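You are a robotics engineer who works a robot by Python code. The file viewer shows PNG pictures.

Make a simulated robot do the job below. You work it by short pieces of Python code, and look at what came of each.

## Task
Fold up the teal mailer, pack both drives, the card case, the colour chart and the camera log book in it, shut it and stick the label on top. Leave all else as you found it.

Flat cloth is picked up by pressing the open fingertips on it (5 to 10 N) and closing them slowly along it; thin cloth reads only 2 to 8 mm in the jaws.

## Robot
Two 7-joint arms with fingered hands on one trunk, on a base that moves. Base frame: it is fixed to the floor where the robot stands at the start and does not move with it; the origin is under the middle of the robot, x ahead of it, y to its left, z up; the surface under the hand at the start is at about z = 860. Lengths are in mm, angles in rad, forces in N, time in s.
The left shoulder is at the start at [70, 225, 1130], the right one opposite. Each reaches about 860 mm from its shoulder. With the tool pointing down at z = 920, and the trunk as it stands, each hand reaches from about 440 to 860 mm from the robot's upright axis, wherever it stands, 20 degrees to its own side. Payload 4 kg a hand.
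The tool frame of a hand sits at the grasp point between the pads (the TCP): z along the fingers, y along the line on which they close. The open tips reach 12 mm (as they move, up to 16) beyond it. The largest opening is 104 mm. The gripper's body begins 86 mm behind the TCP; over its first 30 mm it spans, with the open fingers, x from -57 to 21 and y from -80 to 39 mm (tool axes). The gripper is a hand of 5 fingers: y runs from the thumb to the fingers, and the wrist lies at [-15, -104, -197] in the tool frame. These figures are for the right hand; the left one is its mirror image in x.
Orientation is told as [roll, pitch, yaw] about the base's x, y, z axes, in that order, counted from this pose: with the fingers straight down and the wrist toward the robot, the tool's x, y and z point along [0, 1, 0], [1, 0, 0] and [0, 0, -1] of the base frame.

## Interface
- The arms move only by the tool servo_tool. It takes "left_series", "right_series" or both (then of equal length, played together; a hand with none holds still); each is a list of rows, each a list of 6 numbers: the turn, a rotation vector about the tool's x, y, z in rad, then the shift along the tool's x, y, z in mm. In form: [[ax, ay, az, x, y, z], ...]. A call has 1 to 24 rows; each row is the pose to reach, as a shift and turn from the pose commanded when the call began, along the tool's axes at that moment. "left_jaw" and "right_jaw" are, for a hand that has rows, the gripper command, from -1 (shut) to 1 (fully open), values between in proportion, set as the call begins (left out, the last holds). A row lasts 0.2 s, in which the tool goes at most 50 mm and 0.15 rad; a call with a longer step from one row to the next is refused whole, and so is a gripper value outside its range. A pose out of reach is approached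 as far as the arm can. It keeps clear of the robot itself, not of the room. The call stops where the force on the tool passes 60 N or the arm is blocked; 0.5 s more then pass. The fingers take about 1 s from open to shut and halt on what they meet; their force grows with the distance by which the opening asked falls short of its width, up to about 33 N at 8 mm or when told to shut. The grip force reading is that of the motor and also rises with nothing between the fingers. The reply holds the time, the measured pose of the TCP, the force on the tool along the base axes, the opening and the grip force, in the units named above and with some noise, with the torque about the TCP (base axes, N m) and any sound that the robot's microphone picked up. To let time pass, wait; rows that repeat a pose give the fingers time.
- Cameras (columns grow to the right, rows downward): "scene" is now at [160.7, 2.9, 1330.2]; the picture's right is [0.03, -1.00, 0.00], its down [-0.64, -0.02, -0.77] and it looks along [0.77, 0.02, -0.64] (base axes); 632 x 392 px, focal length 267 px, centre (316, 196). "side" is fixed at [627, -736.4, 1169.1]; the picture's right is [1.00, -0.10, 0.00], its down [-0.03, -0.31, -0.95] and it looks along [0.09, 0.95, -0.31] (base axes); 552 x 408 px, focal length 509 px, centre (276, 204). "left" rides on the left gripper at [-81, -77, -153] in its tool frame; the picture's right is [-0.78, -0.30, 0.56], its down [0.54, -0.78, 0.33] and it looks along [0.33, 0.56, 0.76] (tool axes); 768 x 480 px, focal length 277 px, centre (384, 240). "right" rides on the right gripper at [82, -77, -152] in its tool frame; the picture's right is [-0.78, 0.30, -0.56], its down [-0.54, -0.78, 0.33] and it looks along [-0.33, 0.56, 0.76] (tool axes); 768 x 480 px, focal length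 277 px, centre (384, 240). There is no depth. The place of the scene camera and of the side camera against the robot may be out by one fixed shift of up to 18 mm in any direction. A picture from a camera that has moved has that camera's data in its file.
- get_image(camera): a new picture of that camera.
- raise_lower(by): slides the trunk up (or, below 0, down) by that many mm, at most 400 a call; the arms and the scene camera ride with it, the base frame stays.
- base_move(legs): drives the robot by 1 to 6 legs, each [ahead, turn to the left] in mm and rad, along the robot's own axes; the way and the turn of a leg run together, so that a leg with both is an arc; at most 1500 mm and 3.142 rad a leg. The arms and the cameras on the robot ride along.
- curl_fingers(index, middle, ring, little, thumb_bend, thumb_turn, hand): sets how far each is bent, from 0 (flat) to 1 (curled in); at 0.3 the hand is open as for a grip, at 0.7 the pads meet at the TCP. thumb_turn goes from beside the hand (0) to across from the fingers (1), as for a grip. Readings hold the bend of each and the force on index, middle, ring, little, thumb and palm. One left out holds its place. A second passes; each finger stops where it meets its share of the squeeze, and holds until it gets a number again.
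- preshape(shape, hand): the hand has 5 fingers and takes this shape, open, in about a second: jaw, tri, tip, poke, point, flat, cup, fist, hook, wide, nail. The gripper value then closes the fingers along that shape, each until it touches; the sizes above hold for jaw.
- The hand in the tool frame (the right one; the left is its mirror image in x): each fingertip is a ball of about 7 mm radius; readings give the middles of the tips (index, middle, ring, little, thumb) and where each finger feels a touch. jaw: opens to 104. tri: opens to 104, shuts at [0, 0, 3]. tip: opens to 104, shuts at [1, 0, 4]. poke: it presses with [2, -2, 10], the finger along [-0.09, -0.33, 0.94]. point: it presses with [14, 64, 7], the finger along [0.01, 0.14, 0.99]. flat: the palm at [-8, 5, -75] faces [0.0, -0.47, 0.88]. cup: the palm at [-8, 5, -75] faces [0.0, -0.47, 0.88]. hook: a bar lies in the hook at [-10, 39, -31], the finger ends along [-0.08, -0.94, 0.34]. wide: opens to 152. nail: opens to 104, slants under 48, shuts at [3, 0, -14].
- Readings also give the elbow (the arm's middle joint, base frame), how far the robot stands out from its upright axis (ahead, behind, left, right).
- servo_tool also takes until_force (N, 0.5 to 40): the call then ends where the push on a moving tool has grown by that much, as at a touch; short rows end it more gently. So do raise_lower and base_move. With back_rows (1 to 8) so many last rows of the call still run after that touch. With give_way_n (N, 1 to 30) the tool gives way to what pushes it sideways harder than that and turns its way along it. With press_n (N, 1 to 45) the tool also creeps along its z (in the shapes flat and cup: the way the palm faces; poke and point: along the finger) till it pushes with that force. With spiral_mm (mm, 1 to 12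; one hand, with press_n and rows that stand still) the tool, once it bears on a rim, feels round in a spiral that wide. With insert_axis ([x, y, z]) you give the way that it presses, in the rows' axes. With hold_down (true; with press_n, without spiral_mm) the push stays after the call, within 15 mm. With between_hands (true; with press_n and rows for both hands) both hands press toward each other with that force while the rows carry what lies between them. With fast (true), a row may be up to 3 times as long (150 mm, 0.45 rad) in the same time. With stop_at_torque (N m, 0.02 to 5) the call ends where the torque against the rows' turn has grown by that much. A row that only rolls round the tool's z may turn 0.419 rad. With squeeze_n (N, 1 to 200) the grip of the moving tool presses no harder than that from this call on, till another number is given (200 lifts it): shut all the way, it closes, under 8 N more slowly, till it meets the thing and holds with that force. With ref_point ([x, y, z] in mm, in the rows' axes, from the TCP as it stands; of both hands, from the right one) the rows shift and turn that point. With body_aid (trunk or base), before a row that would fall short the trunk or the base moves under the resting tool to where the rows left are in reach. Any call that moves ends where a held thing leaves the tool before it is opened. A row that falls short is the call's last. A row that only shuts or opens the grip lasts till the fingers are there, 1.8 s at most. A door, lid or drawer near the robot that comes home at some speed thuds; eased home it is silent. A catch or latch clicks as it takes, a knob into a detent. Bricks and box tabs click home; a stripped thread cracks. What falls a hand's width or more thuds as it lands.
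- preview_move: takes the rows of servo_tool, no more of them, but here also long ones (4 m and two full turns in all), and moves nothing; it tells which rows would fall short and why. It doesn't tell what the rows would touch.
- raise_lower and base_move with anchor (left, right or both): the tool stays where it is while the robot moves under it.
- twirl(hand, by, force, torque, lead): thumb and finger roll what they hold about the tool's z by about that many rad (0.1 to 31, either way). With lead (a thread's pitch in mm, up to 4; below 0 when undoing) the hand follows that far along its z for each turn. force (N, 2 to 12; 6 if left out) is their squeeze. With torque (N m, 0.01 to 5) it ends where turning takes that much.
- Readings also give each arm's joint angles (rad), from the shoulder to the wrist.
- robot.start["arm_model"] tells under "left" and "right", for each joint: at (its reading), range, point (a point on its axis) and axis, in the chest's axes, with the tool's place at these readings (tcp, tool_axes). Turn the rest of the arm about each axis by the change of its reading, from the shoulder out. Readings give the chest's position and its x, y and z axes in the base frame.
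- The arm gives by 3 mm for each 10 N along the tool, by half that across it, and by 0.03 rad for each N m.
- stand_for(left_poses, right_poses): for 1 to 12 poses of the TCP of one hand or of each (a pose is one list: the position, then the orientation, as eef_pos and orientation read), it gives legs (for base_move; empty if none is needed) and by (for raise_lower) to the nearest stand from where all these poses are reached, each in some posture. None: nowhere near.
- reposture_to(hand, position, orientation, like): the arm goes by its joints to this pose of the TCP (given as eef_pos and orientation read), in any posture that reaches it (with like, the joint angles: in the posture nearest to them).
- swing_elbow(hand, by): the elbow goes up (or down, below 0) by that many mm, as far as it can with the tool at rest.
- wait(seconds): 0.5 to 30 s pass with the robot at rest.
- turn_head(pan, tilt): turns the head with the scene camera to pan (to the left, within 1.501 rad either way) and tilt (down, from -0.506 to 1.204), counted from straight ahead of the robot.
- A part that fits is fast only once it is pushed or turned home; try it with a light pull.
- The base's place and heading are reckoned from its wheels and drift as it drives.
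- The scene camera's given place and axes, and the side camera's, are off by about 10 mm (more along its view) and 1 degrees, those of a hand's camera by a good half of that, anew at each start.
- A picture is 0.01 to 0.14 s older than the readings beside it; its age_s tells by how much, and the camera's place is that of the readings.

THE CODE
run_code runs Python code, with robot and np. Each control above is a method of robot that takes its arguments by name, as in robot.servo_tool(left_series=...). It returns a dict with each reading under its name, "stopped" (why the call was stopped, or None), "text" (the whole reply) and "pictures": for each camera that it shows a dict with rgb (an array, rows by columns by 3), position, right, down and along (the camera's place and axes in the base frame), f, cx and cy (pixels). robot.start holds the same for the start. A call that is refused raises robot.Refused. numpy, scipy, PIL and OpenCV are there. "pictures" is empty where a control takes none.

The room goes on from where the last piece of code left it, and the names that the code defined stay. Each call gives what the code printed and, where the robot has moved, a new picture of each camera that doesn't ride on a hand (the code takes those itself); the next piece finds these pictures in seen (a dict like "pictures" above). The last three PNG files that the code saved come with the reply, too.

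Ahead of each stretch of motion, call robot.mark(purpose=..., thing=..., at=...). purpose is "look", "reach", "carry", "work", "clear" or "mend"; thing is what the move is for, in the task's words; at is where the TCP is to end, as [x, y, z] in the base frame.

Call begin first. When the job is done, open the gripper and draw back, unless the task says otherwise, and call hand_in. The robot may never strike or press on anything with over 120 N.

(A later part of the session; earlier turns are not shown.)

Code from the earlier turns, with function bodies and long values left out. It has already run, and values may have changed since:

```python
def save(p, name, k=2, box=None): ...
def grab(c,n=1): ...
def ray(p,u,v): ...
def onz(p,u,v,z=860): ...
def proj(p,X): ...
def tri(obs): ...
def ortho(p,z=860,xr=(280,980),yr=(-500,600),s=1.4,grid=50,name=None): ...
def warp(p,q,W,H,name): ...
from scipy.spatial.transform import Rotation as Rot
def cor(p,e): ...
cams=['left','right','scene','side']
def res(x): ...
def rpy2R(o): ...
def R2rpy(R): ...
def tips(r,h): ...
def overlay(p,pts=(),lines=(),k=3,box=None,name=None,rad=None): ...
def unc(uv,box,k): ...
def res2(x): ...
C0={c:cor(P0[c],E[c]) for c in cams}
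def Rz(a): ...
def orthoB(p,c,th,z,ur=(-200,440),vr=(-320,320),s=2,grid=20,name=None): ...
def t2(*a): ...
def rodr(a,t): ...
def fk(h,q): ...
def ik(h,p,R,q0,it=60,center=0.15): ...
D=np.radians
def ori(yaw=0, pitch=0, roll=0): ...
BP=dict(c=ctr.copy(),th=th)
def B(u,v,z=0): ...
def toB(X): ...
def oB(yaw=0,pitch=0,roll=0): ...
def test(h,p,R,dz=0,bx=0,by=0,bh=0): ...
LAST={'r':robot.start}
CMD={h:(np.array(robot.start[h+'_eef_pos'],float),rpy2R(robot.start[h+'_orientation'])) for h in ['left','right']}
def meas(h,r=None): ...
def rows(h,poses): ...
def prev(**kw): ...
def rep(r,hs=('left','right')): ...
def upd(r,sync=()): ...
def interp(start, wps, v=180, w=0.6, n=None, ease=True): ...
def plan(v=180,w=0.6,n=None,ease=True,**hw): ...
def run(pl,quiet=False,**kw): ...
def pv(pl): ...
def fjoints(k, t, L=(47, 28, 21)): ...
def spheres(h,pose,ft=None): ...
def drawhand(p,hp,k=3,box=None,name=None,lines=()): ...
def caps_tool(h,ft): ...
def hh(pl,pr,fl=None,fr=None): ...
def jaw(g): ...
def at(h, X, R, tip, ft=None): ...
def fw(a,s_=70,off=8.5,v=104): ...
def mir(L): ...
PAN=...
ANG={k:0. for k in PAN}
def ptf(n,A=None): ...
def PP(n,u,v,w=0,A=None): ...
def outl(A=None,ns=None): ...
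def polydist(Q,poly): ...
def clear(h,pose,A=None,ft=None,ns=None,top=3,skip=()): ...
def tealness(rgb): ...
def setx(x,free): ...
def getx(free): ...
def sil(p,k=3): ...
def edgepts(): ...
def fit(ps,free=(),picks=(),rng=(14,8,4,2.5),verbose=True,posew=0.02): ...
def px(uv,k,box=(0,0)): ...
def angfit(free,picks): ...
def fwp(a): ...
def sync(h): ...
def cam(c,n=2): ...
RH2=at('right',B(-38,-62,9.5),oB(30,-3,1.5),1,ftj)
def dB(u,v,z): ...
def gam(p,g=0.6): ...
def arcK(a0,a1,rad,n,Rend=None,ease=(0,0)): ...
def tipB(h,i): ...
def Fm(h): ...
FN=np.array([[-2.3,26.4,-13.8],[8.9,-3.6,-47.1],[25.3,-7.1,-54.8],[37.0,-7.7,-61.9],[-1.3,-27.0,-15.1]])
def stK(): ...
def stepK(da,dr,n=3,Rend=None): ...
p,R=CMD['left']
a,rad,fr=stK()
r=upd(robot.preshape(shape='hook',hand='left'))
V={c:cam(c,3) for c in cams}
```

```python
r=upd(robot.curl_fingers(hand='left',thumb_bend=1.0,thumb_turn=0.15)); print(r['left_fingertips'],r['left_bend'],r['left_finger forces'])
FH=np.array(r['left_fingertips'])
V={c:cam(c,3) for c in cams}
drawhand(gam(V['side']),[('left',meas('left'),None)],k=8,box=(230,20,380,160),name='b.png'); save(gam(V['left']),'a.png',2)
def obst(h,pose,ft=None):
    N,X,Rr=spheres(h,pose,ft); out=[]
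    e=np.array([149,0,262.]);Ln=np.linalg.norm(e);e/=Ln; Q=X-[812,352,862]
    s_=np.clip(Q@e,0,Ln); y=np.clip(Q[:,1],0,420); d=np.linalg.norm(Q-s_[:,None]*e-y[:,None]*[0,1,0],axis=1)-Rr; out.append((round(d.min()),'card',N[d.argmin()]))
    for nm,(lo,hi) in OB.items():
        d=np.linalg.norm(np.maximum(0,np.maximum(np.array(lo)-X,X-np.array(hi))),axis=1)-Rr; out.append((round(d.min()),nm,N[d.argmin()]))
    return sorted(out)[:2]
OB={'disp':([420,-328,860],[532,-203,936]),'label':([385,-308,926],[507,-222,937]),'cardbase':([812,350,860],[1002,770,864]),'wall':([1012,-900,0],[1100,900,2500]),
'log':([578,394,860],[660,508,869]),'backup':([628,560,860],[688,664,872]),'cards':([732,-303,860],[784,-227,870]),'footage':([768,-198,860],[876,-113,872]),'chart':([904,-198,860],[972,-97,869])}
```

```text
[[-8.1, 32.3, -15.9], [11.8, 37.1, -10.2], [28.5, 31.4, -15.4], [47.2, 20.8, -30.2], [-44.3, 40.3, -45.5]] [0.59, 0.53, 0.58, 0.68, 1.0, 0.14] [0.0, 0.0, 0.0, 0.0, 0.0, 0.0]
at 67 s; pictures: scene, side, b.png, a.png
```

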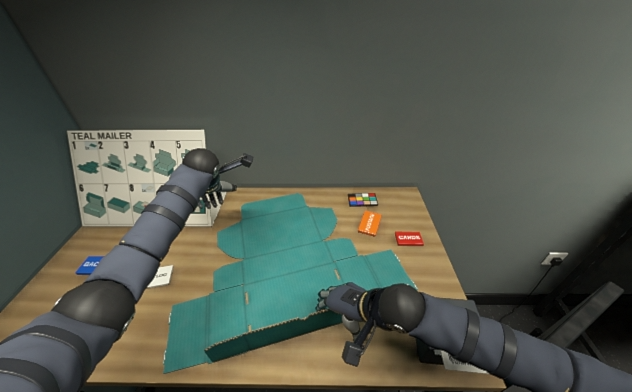

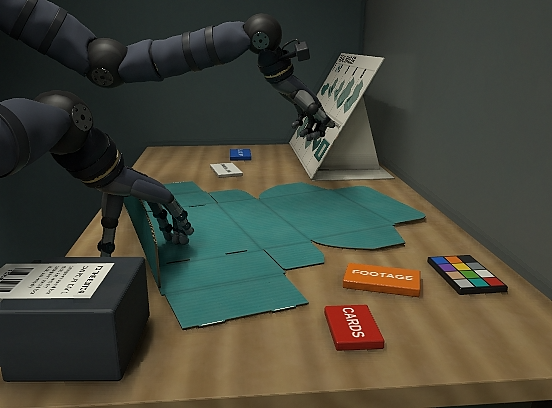

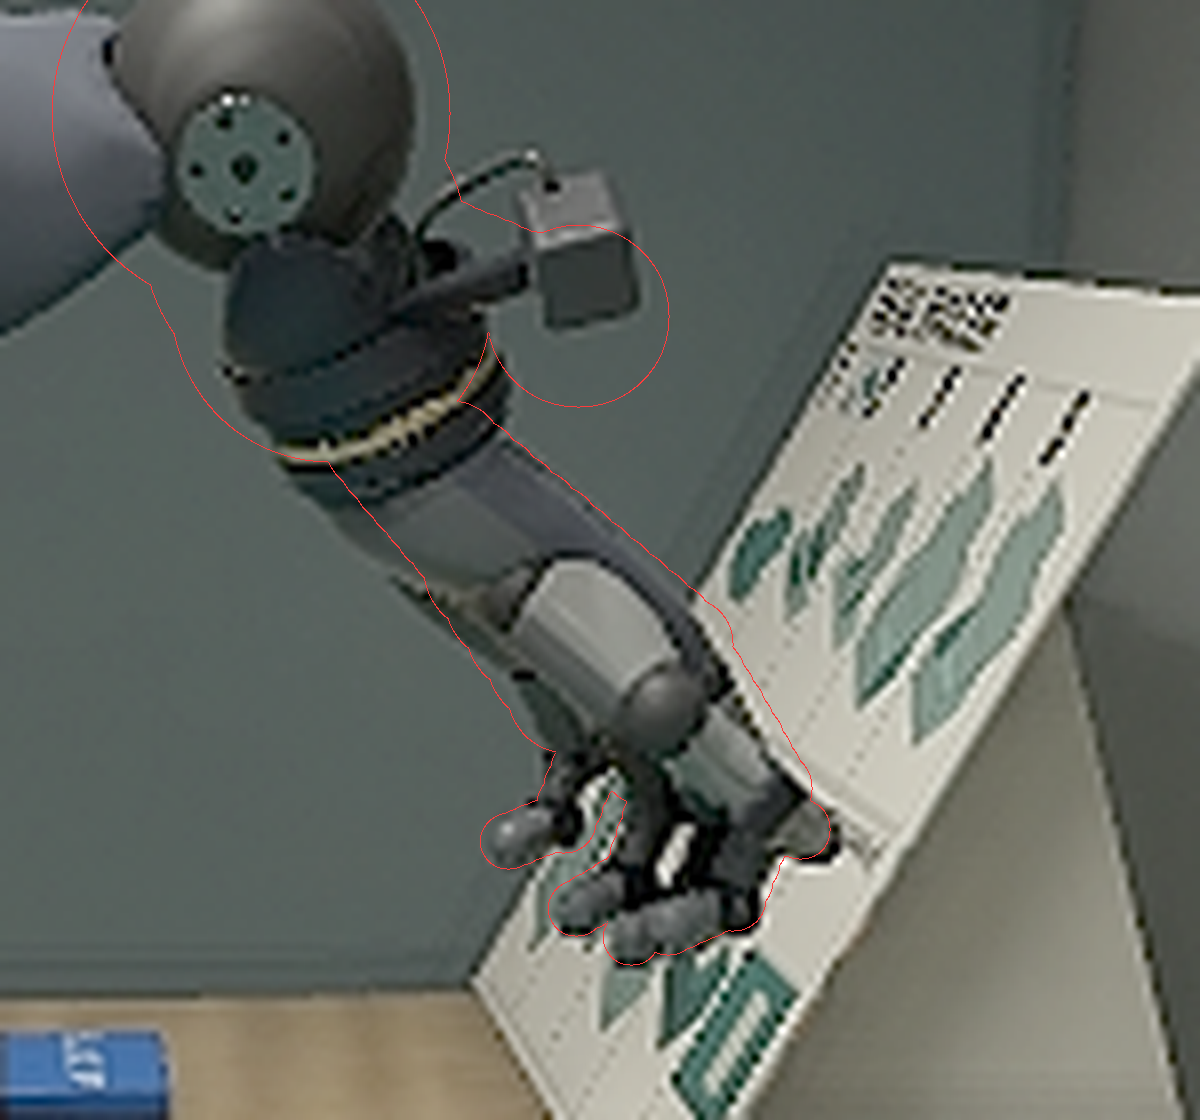

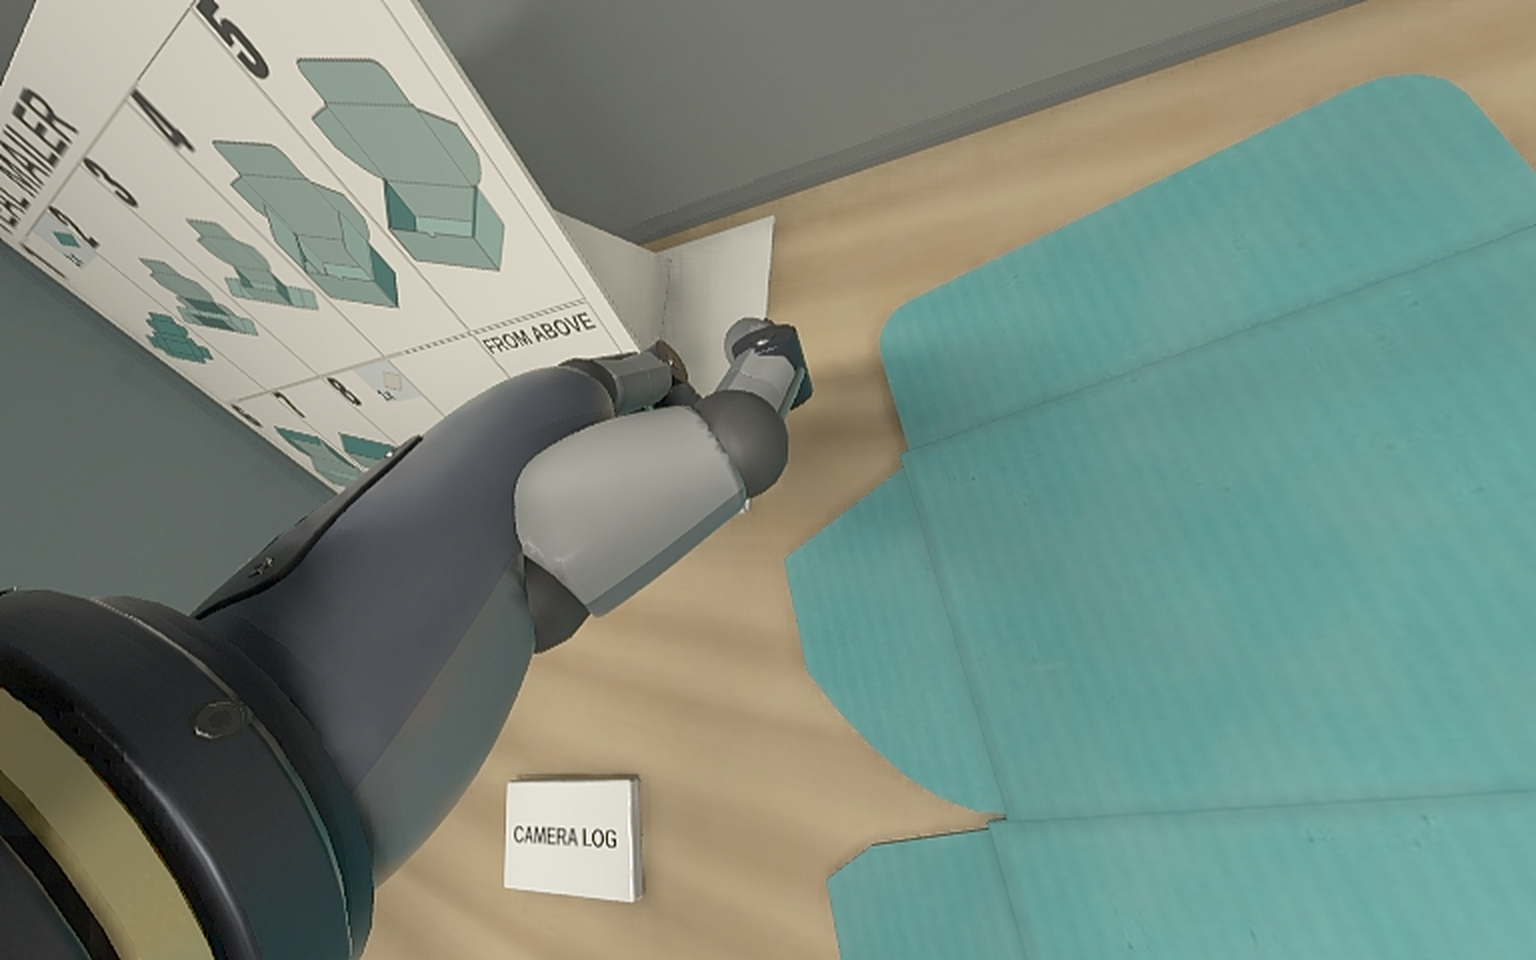

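```python
RHk=oB(-4,0,-10)
Lw=at('left',B(287,206,19),RHk,0,FH); Lin=at('left',B(287,170,19),RHk,0,FH)
Rpin=(B(-82,20,32),oB(0,0,0))
sync('right'); m,R=meas('right'); print(toB(CMD['right'][0]),toB(m))
CMD['left']=meas('left')
pl=plan(left=[(Lw[0]+dB(-8,-12,55),RHk),(Lw[0]+[0,0,4],RHk)],right=[(m+[0,0,14],oB(28,-2)),(B(-88,-35,36),oB(12)),(Rpin[0]+[0,0,4],Rpin[1])],v=110)
print([obst('left',p,FH)[0] for p in pl['left']+[Lw,Lin]]); print([clear('left',p,ft=FH,top=1)[0] for p in pl['left']+[Lw]]); print([clear('right',p,ns=['F','eFR'],top=1)[0] for p in pl['right']])
for K,b,pit in ((7,0,0),(30,12,0),(60,12,5),(90,12,10),(112,12,15)):
    A={**ANG,'K':K,'lid':b,'WL':6}; ps=at('left',PP('WL',288,170,-8.5,A),oB(-4-K/8,pit,-10),0,FH); q,e,mg,pts=test('left',*ps,170,72,-2,0)
    print(K,clear('left',ps,A,FH,top=4),obst('left',ps,FH)[0],round(e),round(mg,2))
pv(pl)
```

```text
[-90.98 -74.84   1.43] [-91.39 -75.2   13.2 ]
[(55, 'card', 'md2'), (55, 'card', 'md2'), (55, 'card', 'md2'), (54, 'card', 'md2'), (48, 'card', 'md2'), (40, 'card', 'md2'), (32, 'card', 'md2'), (25, 'card', 'md2'), (20, 'card', 'md2'), (18, 'card', 'md2'), (15, 'card', 'rg2')]
[(93, 'WL', 'md3'), (89, 'WL', 'md3'), (81, 'WL', 'md3'), (70, 'WL', 'md3'), (56, 'table', 'md3'), (40, 'table', 'md3'), (25, 'table', 'md3'), (14, 'table', 'md3'), (6, 'table', 'md3'), (2, 'table', 'md3')]
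[(0, 'table', 'md3'), (10, 'table', 'md3'), (15, 'F', 'ix1'), (20, 'F', 'ix1'), (25, 'F', 'ix1'), (25, 'table', 'md3'), (25, 'table', 'md3'), (25, 'table', 'md3'), (25, 'table', 'md3')]
7 [(-3, 'WL', 'ix3'), (7, 'table', 'md3'), (32, 'lid', 'th3'), (43, 'tuck', 'th3')] (17, 'card', 'rg2') 0 1.05
30 [(0, 'WL', 'ix3'), (24, 'lid', 'th3'), (29, 'tuck', 'th3'), (106, 'table', 'md3')] (97, 'card', 'md2') 0 1.01
60 [(0, 'WL', 'ix3'), (18, 'lid', 'th3'), (23, 'tuck', 'th3'), (117, 'eKL', 'md3')] (187, 'log', 'rg3') 0 0.56
90 [(0, 'WL', 'ix3'), (18, 'lid', 'th3'), (22, 'tuck', 'th3'), (111, 'eKL', 'md3')] (215, 'log', 'lt3') 0 0.15
112 [(0, 'WL', 'ix3'), (22, 'lid', 'th3'), (26, 'tuck', 'th3'), (108, 'eKL', 'md3')] (222, 'log', 'lt3') 15 0.0
every row is in reach
at 67 s; pictures: scene, side
```

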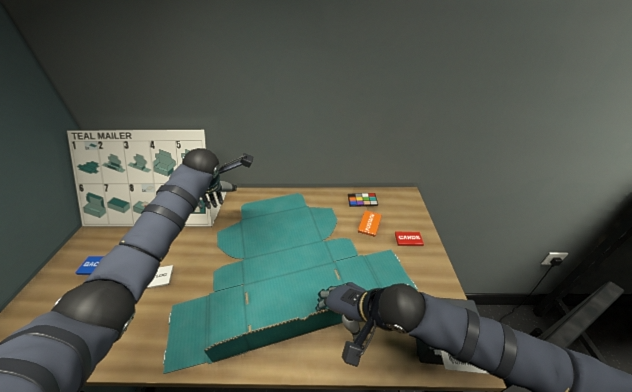

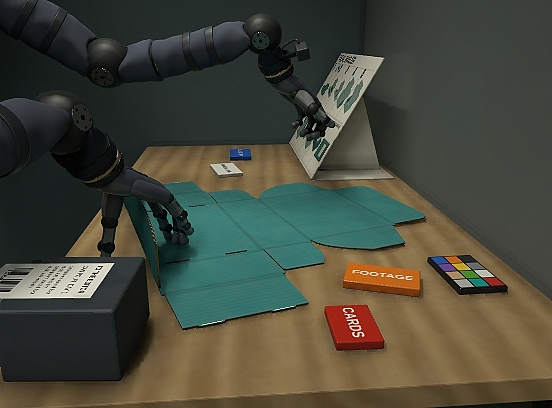

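```python
CMD['right']=(np.array([RH2[0][0],RH2[0][1],865.]),RH2[1])
pl=plan(left=[(Lw[0]+dB(-8,-12,55),RHk),(Lw[0]+[0,0,9],RHk)],right=[(CMD['right'][0]+[0,0,24],oB(28,-2)),(B(-90,-40,38),oB(12)),(Rpin[0]+[0,0,4],Rpin[1])],v=110)
robot.mark(purpose='reach',thing='teal mailer, front wall',at=Rpin[0].round().tolist())
r=run(pl)
def resync(h):
    CMD[h]=meas(h)
resync('left');resync('right')
V={c:cam(c,2) for c in cams}; ANG['F']=91; fit([V['scene'],V['side'],V['right'],V['left']],[])
print(tipB('left',0),tipB('left',1))
Lw=at('left',B(287,206,19),RHk,0,FH); Rpin=(B(-82,20,32),oB(0,0,0))
r=run(plan(left=[(Lw[0]+[0,0,1],RHk)],right=[Rpin],n=5),right_jaw=-1,squeeze_n=20)
print(tipB('left',0),tipB('left',1),r['right_finger_force'])
V={c:cam(c,2) for c in cams}; fit([V['scene'],V['side'],V['right'],V['left']],[])
overlay(gam(V['left']),lines=outl(),k=2,name='a.png'); overlay(gam(V['right']),lines=outl(),k=2,name='b.png')
```

```text
!! lag right [-4.6 -0.6 -4.5]
t 68.9 stopped: None
L B [256.2 213.1  12. ] rpy [-9.9  0.2 12.9] F(B) [-0.4 -0.2  0.5] gap 29.7 ff [0.0, 0.0, 0.0, 0.1, 0.0, 0.1] q [ 0.6  0.5 -0.4  1.1  0.6 -0.9  0.4]
R B [-86.6  20.7  31.5] rpy [-0.1 -0.1 17. ] F(B) [ 0.5 -1.2  0.3] gap 101.5 ff [0.0, 0.1, 0.0, 0.0, 0.1, 0.1] q [ 0.4  0.2 -1.2  1.9 -0.  -1.5  0.9]
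  > left joints allow a turn about the tool's z of: [1.047, -1.396]
  > right joints allow a turn about the tool's z of: [0.873, -4.189]
fit [561.7  60.2  16.9] {} n [234, 302, 101, 33] med 0.68 picks []
[287.3  205.51  28.95] [293.36 223.76  19.92]
t 71.2 stopped: None
L B [252.6 214.2   4.3] rpy [-9.9  0.1 12.9] F(B) [ 0.3  0.4 -0.1] gap 29.7 ff [0.1, 0.1, 0.0, 0.1, 0.1, 0.1] q [ 0.6  0.5 -0.4  1.1  0.6 -0.9  0.4]
R B [-80.4  20.   33.1] rpy [-0.1 -0.2 17. ] F(B) [-0.9  0.3  0.2] gap 37.8 ff [0.0, 0.0, 0.0, 0.1, 0.0, 0.1] q [ 0.5  0.2 -1.2  1.9 -0.  -1.5  0.9]
  > left joints allow a turn about the tool's z of: [1.047, -1.396]
  > right joints allow a turn about the tool's z of: [0.873, -4.189]
[284.49 206.67  21.32] [290.56 224.92  12.29] 0.0
fit [560.9  59.4  17. ] {} n [230, 304, 138, 45] med 0.53 picks []
at 72 s; pictures: scene, side, a.png, b.png
```

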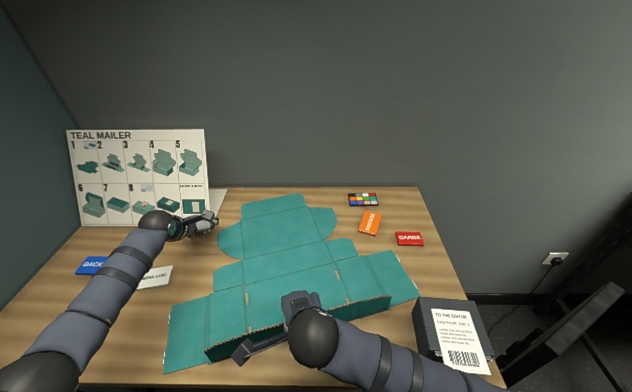

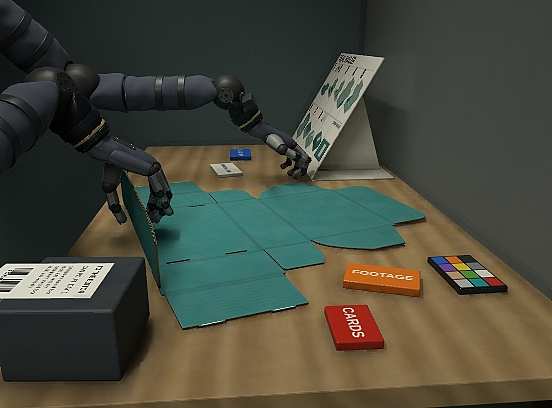

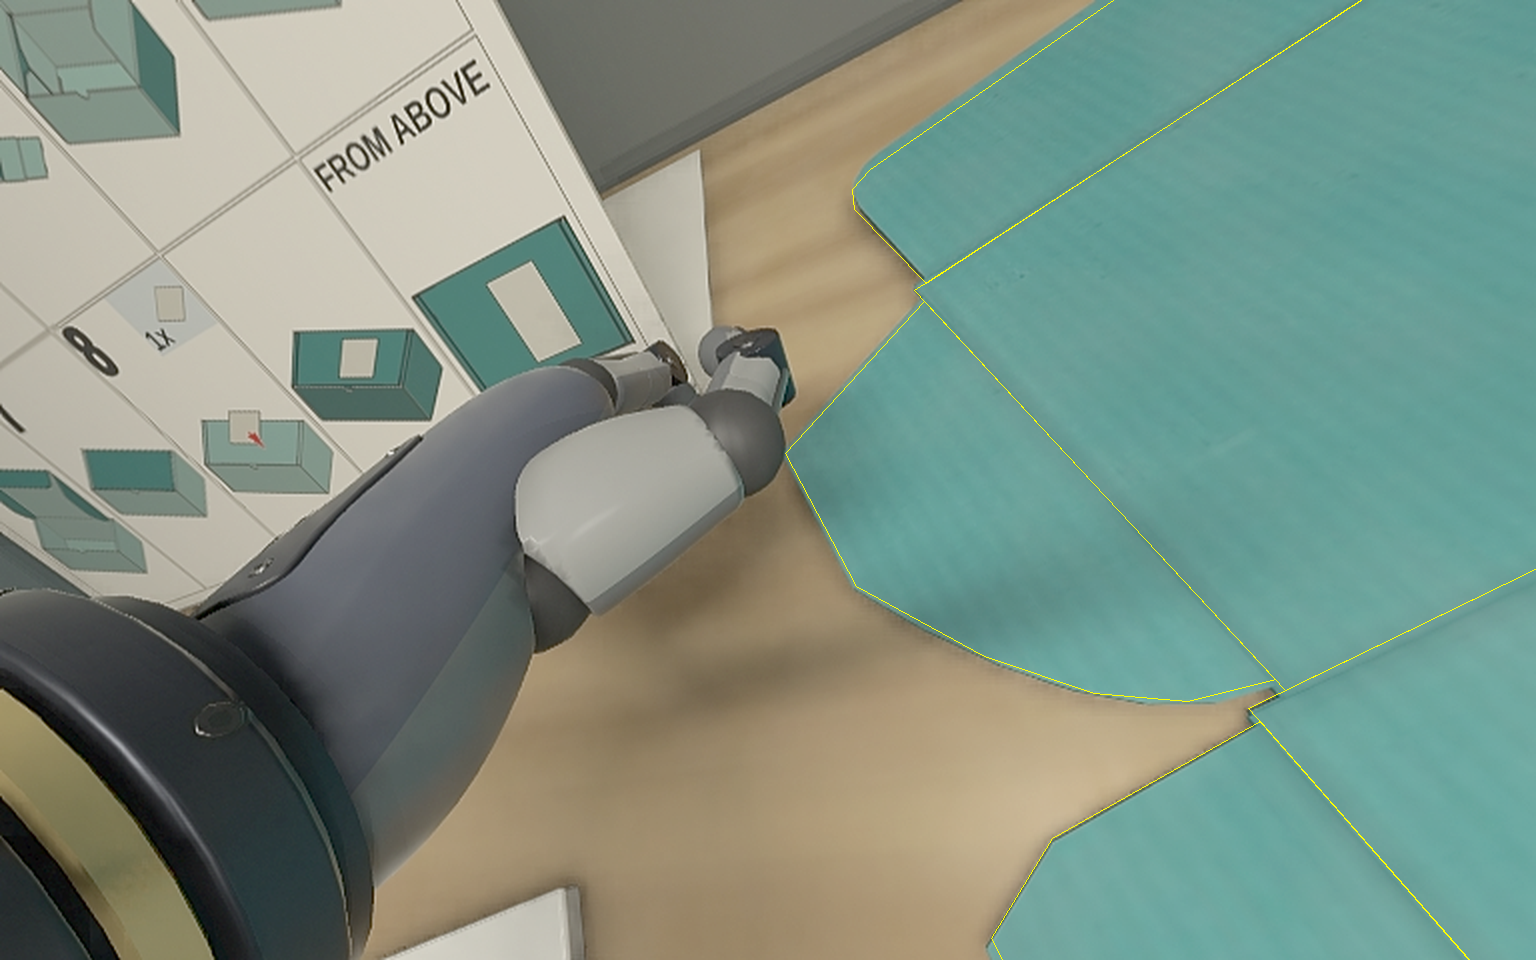

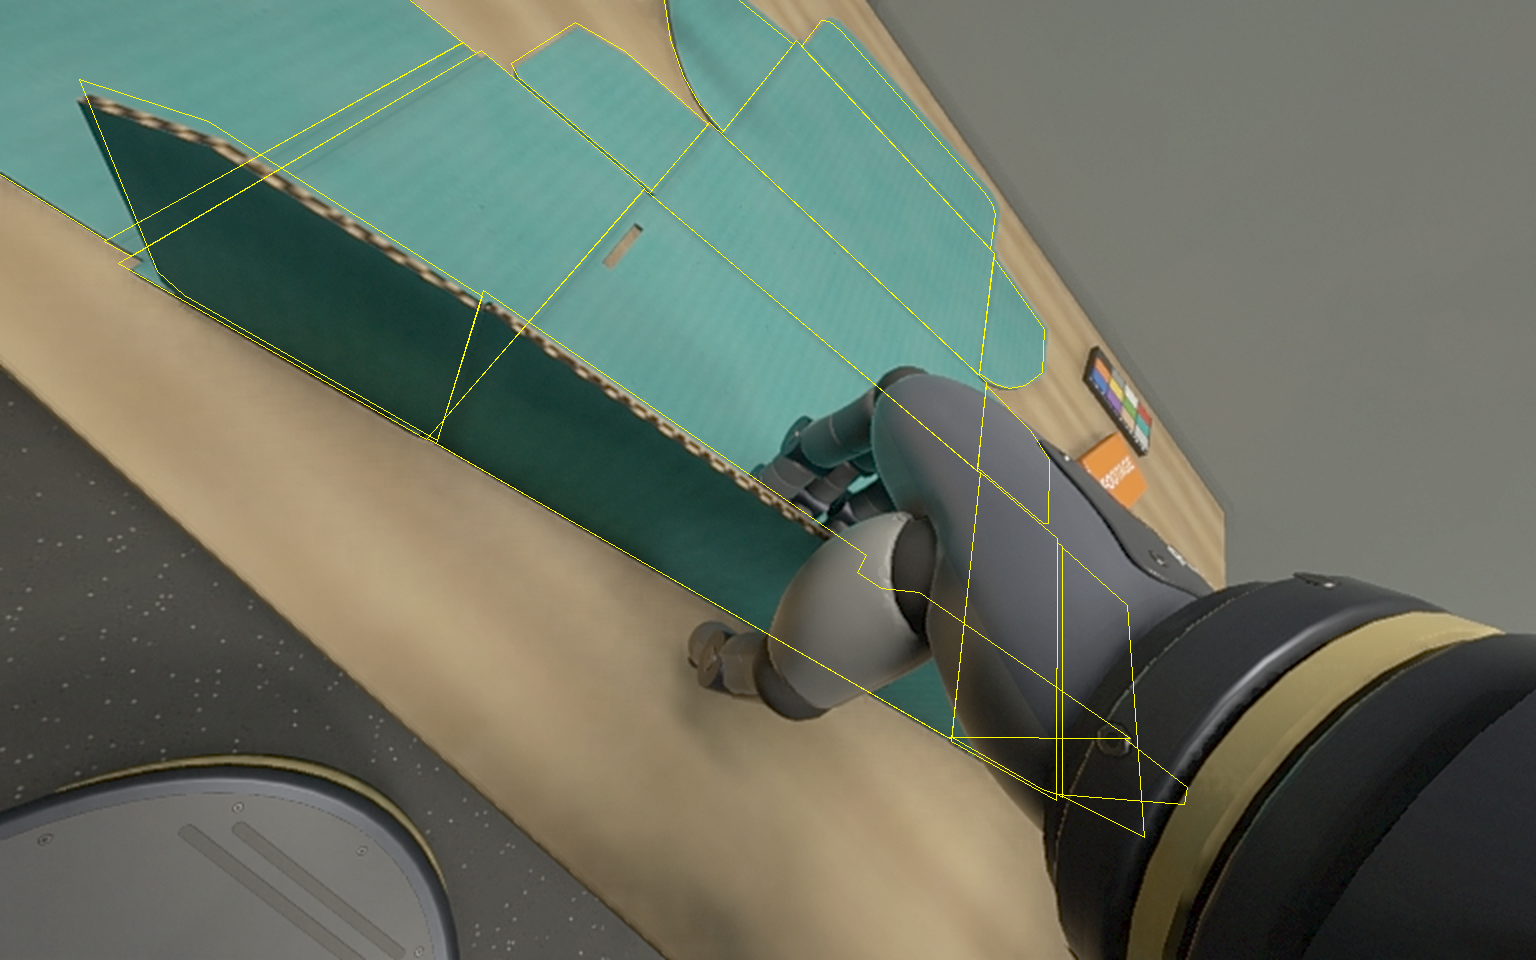

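```python
robot.mark(purpose='work',thing='teal mailer, tilt it by the front wall',at=B(-82,20,64).round().tolist())
r=run({'right':[CMD['right']]},right_jaw=-1); print(r['right_finger_force'],r['right_fingertips'])
if r['right_finger_gap']<6:
    p,R=CMD['right']; r=run(plan(right=[(p+dB(0,-4,32),oB(0,0,7.5))],n=6))
    V={c:cam(c,2) for c in cams}
    overlay(gam(V['left']),lines=outl(),k=2,name='a.png'); overlay(gam(V['side']),lines=outl(),k=3,name='b.png')
```

```text
t 72.3 stopped: None
R B [-79.4  20.6  33.1] rpy [-0.1 -0.2 17. ] F(B) [ 0.2 -0.9 -1.5] gap 7.4 ff [0.1, 0.0, 0.1, 0.0, 0.1, 0.0] q [ 0.5  0.2 -1.2  1.9 -0.  -1.5  0.9]
  > left_mean force: [0.03, -0.05, -0.17]
  > right_mean force: [0.03, 0.08, 0.01]
  > right joints allow a turn about the tool's z of: [0.873, -4.189]
0.0 [[7.2, 4.0, 4.2], [-11.7, 7.5, 4.3], [-27.0, 12.6, 1.1], [-42.9, 42.3, -11.8], [0.5, -15.8, 3.0]]
at 72 s; pictures: scene, side
```

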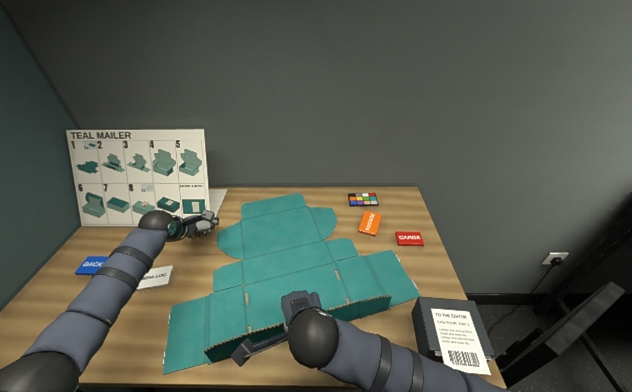

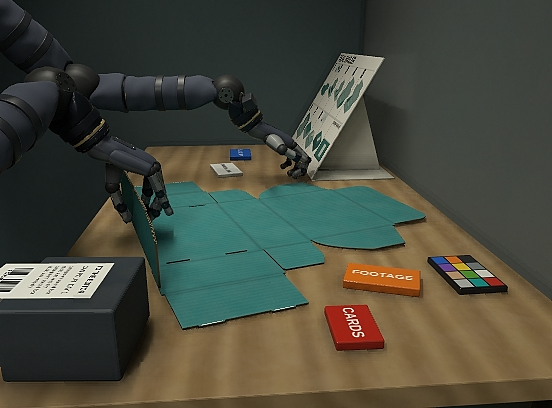

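```python
r=run({'right':[CMD['right']]*3}); print(r['right_finger_force'],r['right_fingertips'])
if r['right_finger_gap']<6 and r['right_finger forces'][4]>3:
    p,R=CMD['right']; r=run(plan(right=[(p+dB(0,-4,32),oB(0,0,7.5))],n=6))
    V={c:cam(c,2) for c in cams}
    overlay(gam(V['left']),lines=outl(),k=2,name='a.png'); overlay(gam(V['side']),lines=outl(),k=3,name='b.png')
```

```text
t 73.6 stopped: None
R B [-79.3  20.7  32.9] rpy [-0.1 -0.2 17.1] F(B) [-0.6  0.5 -0.3] gap 0.0 ff [10.5, 3.5, 3.6, 0.1, 17.9, 0.0] q [ 0.5  0.2 -1.2  1.9 -0.  -1.5  0.9]
  > left_mean force: [0.05, -0.39, 0.08]
  > right_mean force: [-0.02, 0.06, 0.17]
  > right_touch: [[6.0, -2.5, 4.3], [-10.6, -2.9, 2.6], [-28.3, -4.3, 1.4], -, [-0.6, -5.6, 2.2]]
  > right joints allow a turn about the tool's z of: [0.873, -4.189]
20.0 [[6.5, 1.9, 4.2], [-10.6, 2.2, 3.3], [-27.8, 0.9, 1.4], [-42.5, 40.4, -11.3], [0.3, -11.0, 3.5]]
t 75.3 stopped: None
R B [-80.1  16.8  63.9] rpy [ 7.5 -0.1 17.1] F(B) [ 0.6  0.7 -1.5] gap 0.0 ff [10.6, 3.8, 3.6, 0.1, 17.6, 0.1] q [ 0.4  0.3 -1.1  2.   0.1 -1.5  0.9]
  > right_touch: [[6.4, -2.0, 3.9], [-9.8, -2.8, 2.6], [-26.4, -5.3, 1.1], -, [-0.4, -4.9, 2.8]]
  > right joints allow a turn about the tool's z of: [0.873, -4.189]
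at 75 s; pictures: scene, side, a.png, b.png
```

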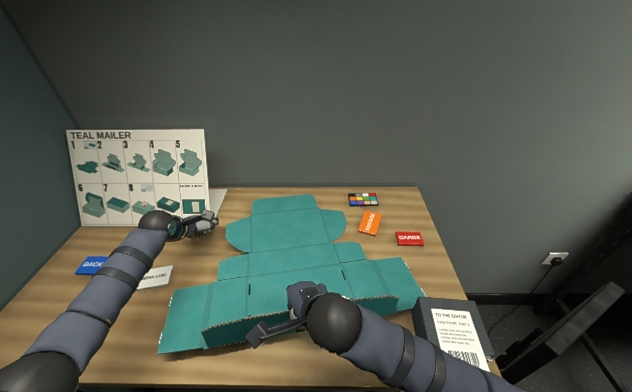

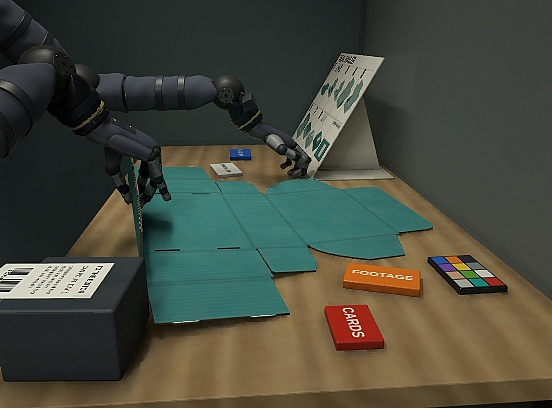

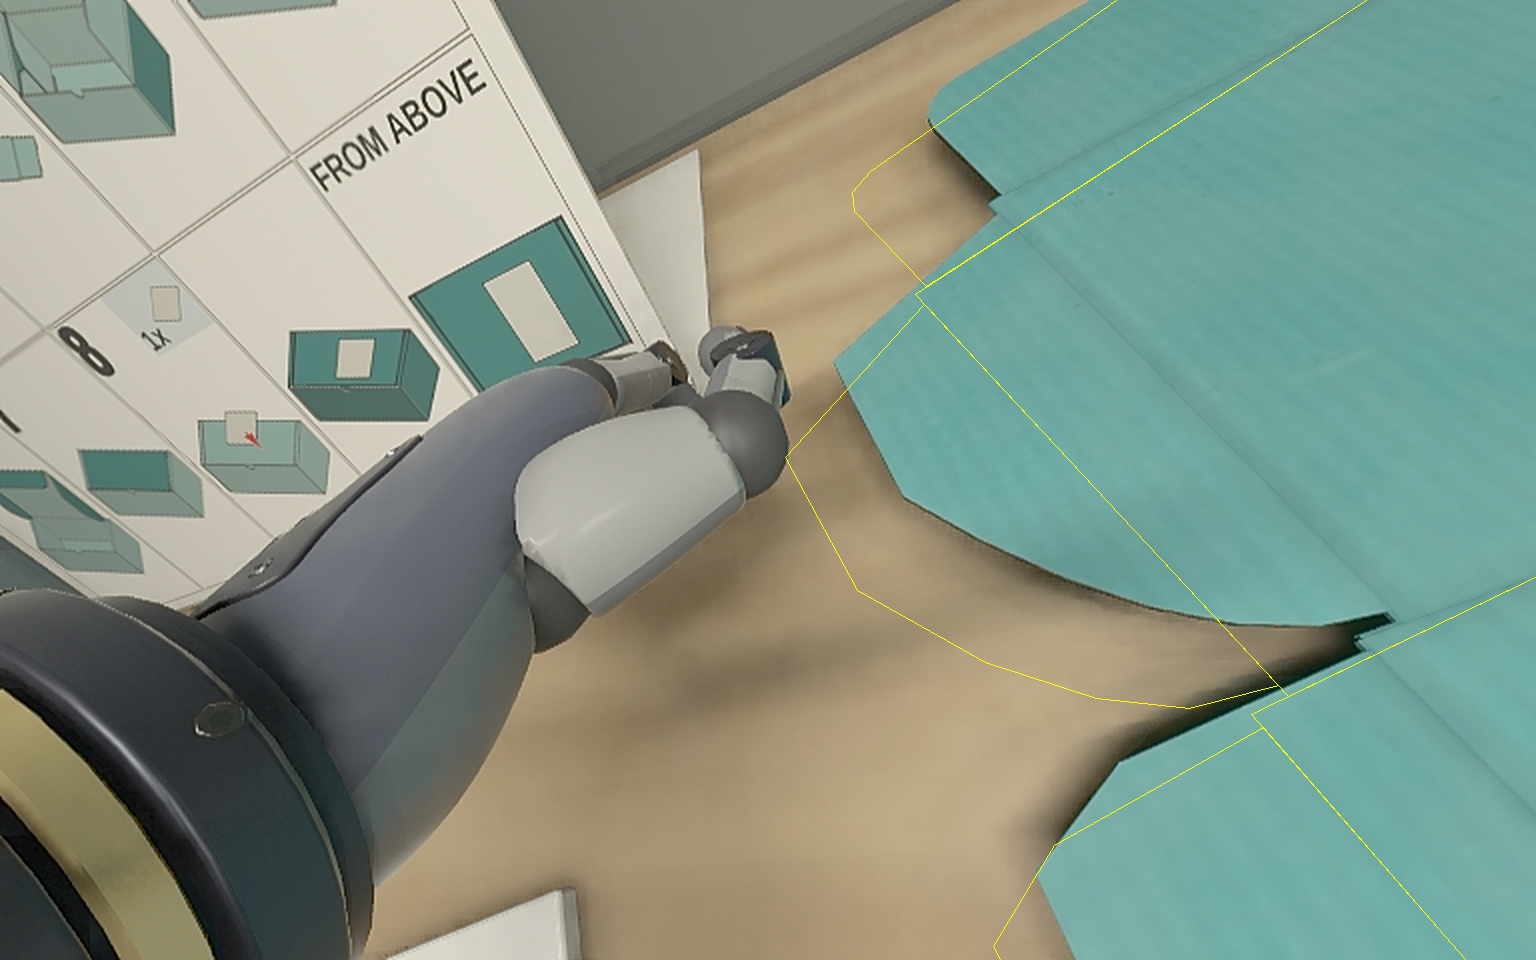

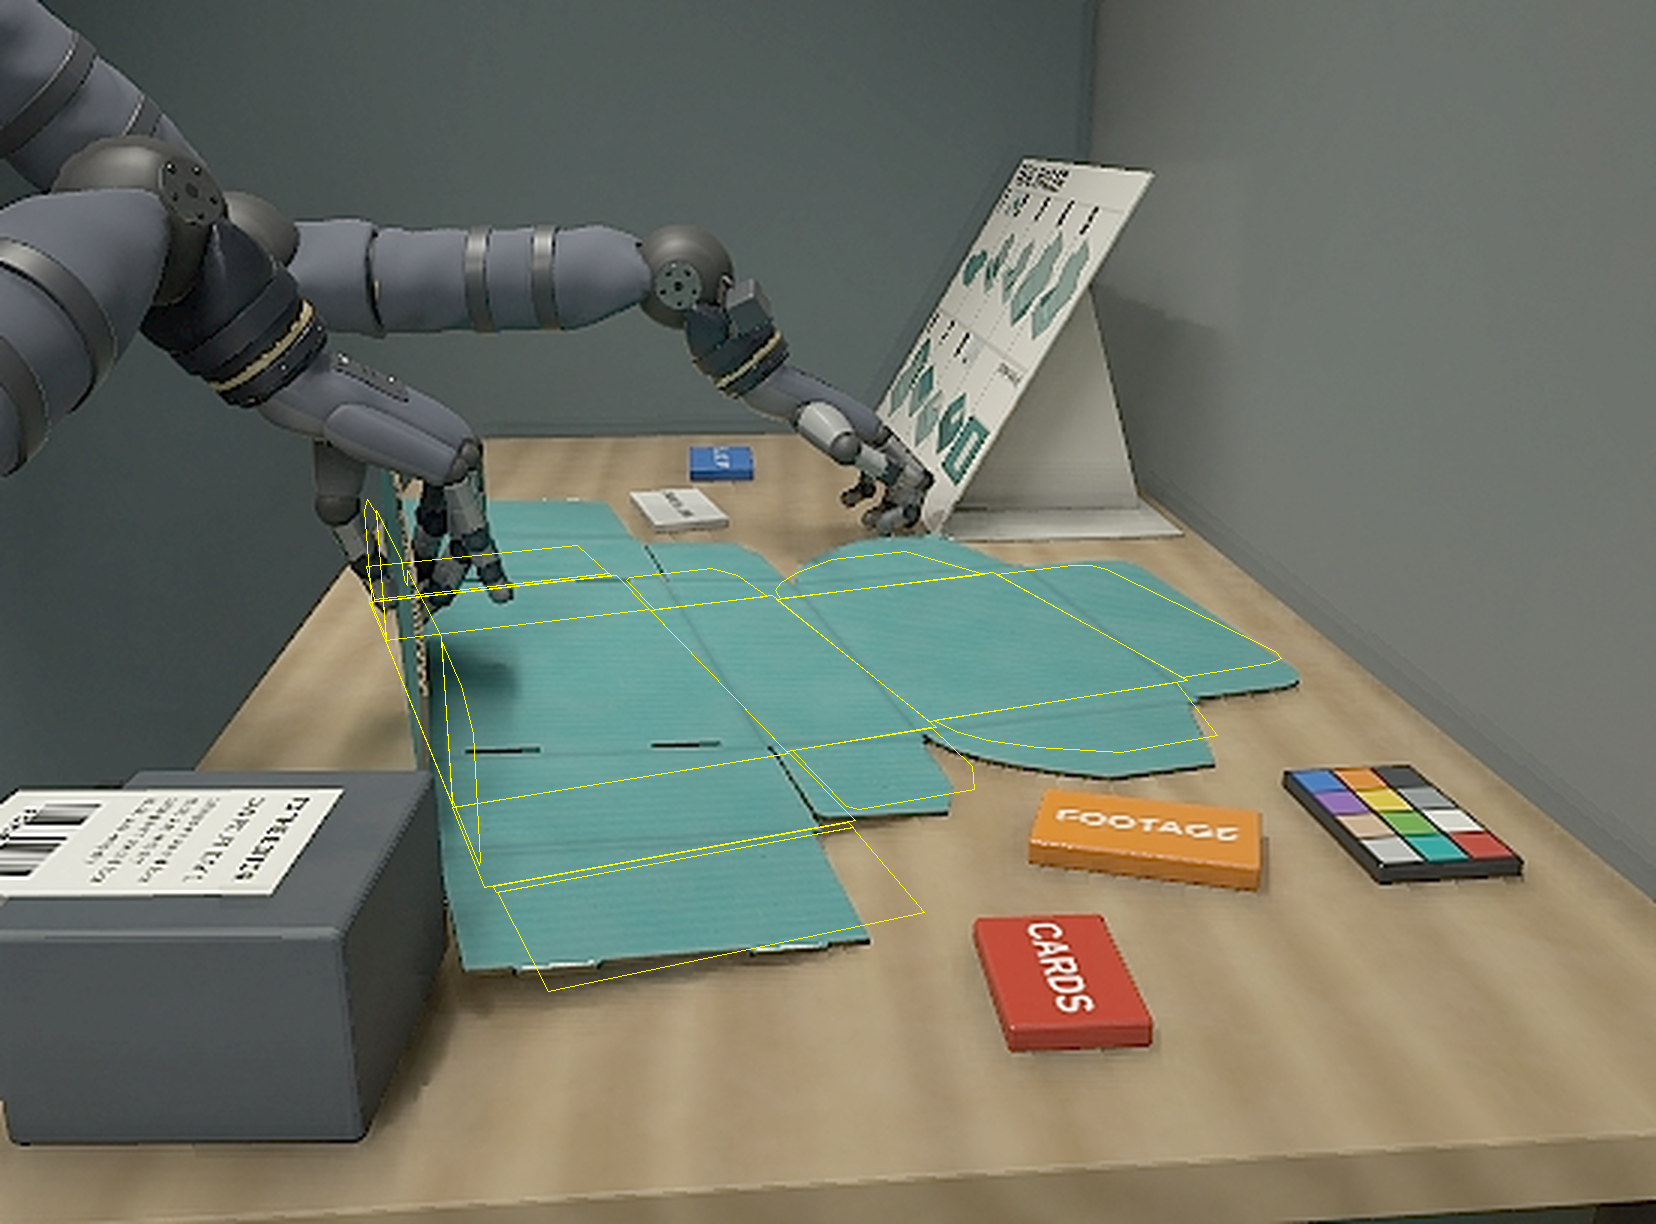

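```python
ANG.update(rx=0.,ry=0.,dz=0.)
def ptf(n,A=None):
    A=A or ANG
    if n=='base': return rodr(np.array([1.,0,0]),D(A['rx']))@rodr(np.array([0,1.,0]),D(A['ry'])),np.array([0,0,A['dz']],float)
    par,pt,ax,_=PAN[n]; Rp,tp=ptf(par,A); Ri=rodr(np.array([*ax,0.]),D(A[n])); pt=np.array([*pt,0.])
    return Rp@Ri, tp+Rp@(pt-Ri@pt)
BP['th']=D(11.5);BP['c']=np.array([556,50.]);ANG.update(rx=4,ry=5,dz=22,K=3,lid=2)
fit([V['scene'],V['side'],V['right'],V['left']],['rx','ry','dz','K','lid'],picks=[(V['left'],'WL',(292.5,188.5),px((834,363),2)),(V['left'],'WL',(235,188.5),px((905,497),2)),(V['side'],'IR',(-75.3,-296.5),px((463,968),3)),(V['side'],'IR',(75.3,-296.5),px((869,940),3))])
for n,q in [('WL',(292.5,188.5)),('WL',(235,188.5)),('WL',(299,170)),('IR',(-75,-296)),('IL',(0,296)),('eFR',(-146,-199.5)),('tuck',(402,-93)),('WR',(292,-188))]: print(n,q,PP(n,*q),toB(PP(n,*q)))
print(tipB('left',0),tipB('left',1),tipB('left',4),toB(meas('right')[0]))
overlay(gam(V['scene']),lines=outl(),k=4,box=(140,170,500,392),name='a.png'); overlay(gam(V['side']),lines=outl(),k=3,name='b.png')
```

```text
fit [558.9  51.2  12. ] {'rx': 3.1, 'ry': 4.9, 'dz': 23.8, 'K': -0.1, 'lid': 4.6} n [201, 224, 148, 41] med 0.4 picks [-0.2 -1.2  0.3 -1.2 -0.2  1.2 -1.  -0.6]
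WL (292.5, 188.5) [805.   296.89 879.7 ] [291.87 189.05  19.7 ]
WL (235, 188.5) [748.77 284.9  880.11] [234.37 189.03  20.11]
WL (299, 170) [815.21 280.18 878.65] [298.37 170.58  18.65]
IR (-75, -296) [ 547.44 -253.79  875.31] [ -74.72 -295.92   15.31]
IL (0, 296) [497.35 340.3  900.76] [ -0.   295.57  40.76]
eFR (-146, -199.5) [ 527.76 -163.    944.68] [ -75.06 -203.02   84.68]
tuck (402, -93) [970.63  44.81 863.73] [401.37 -92.     3.73]
WR (292, -188) [882.8  -70.92 859.4 ] [ 291.37 -186.9    -0.6 ]
[270.22 238.13  20.05] [274.71 256.83  11.02] [279.79 214.49  56.64] [-77.57  17.43  63.9 ]
at 75 s; pictures: a.png, b.png
```

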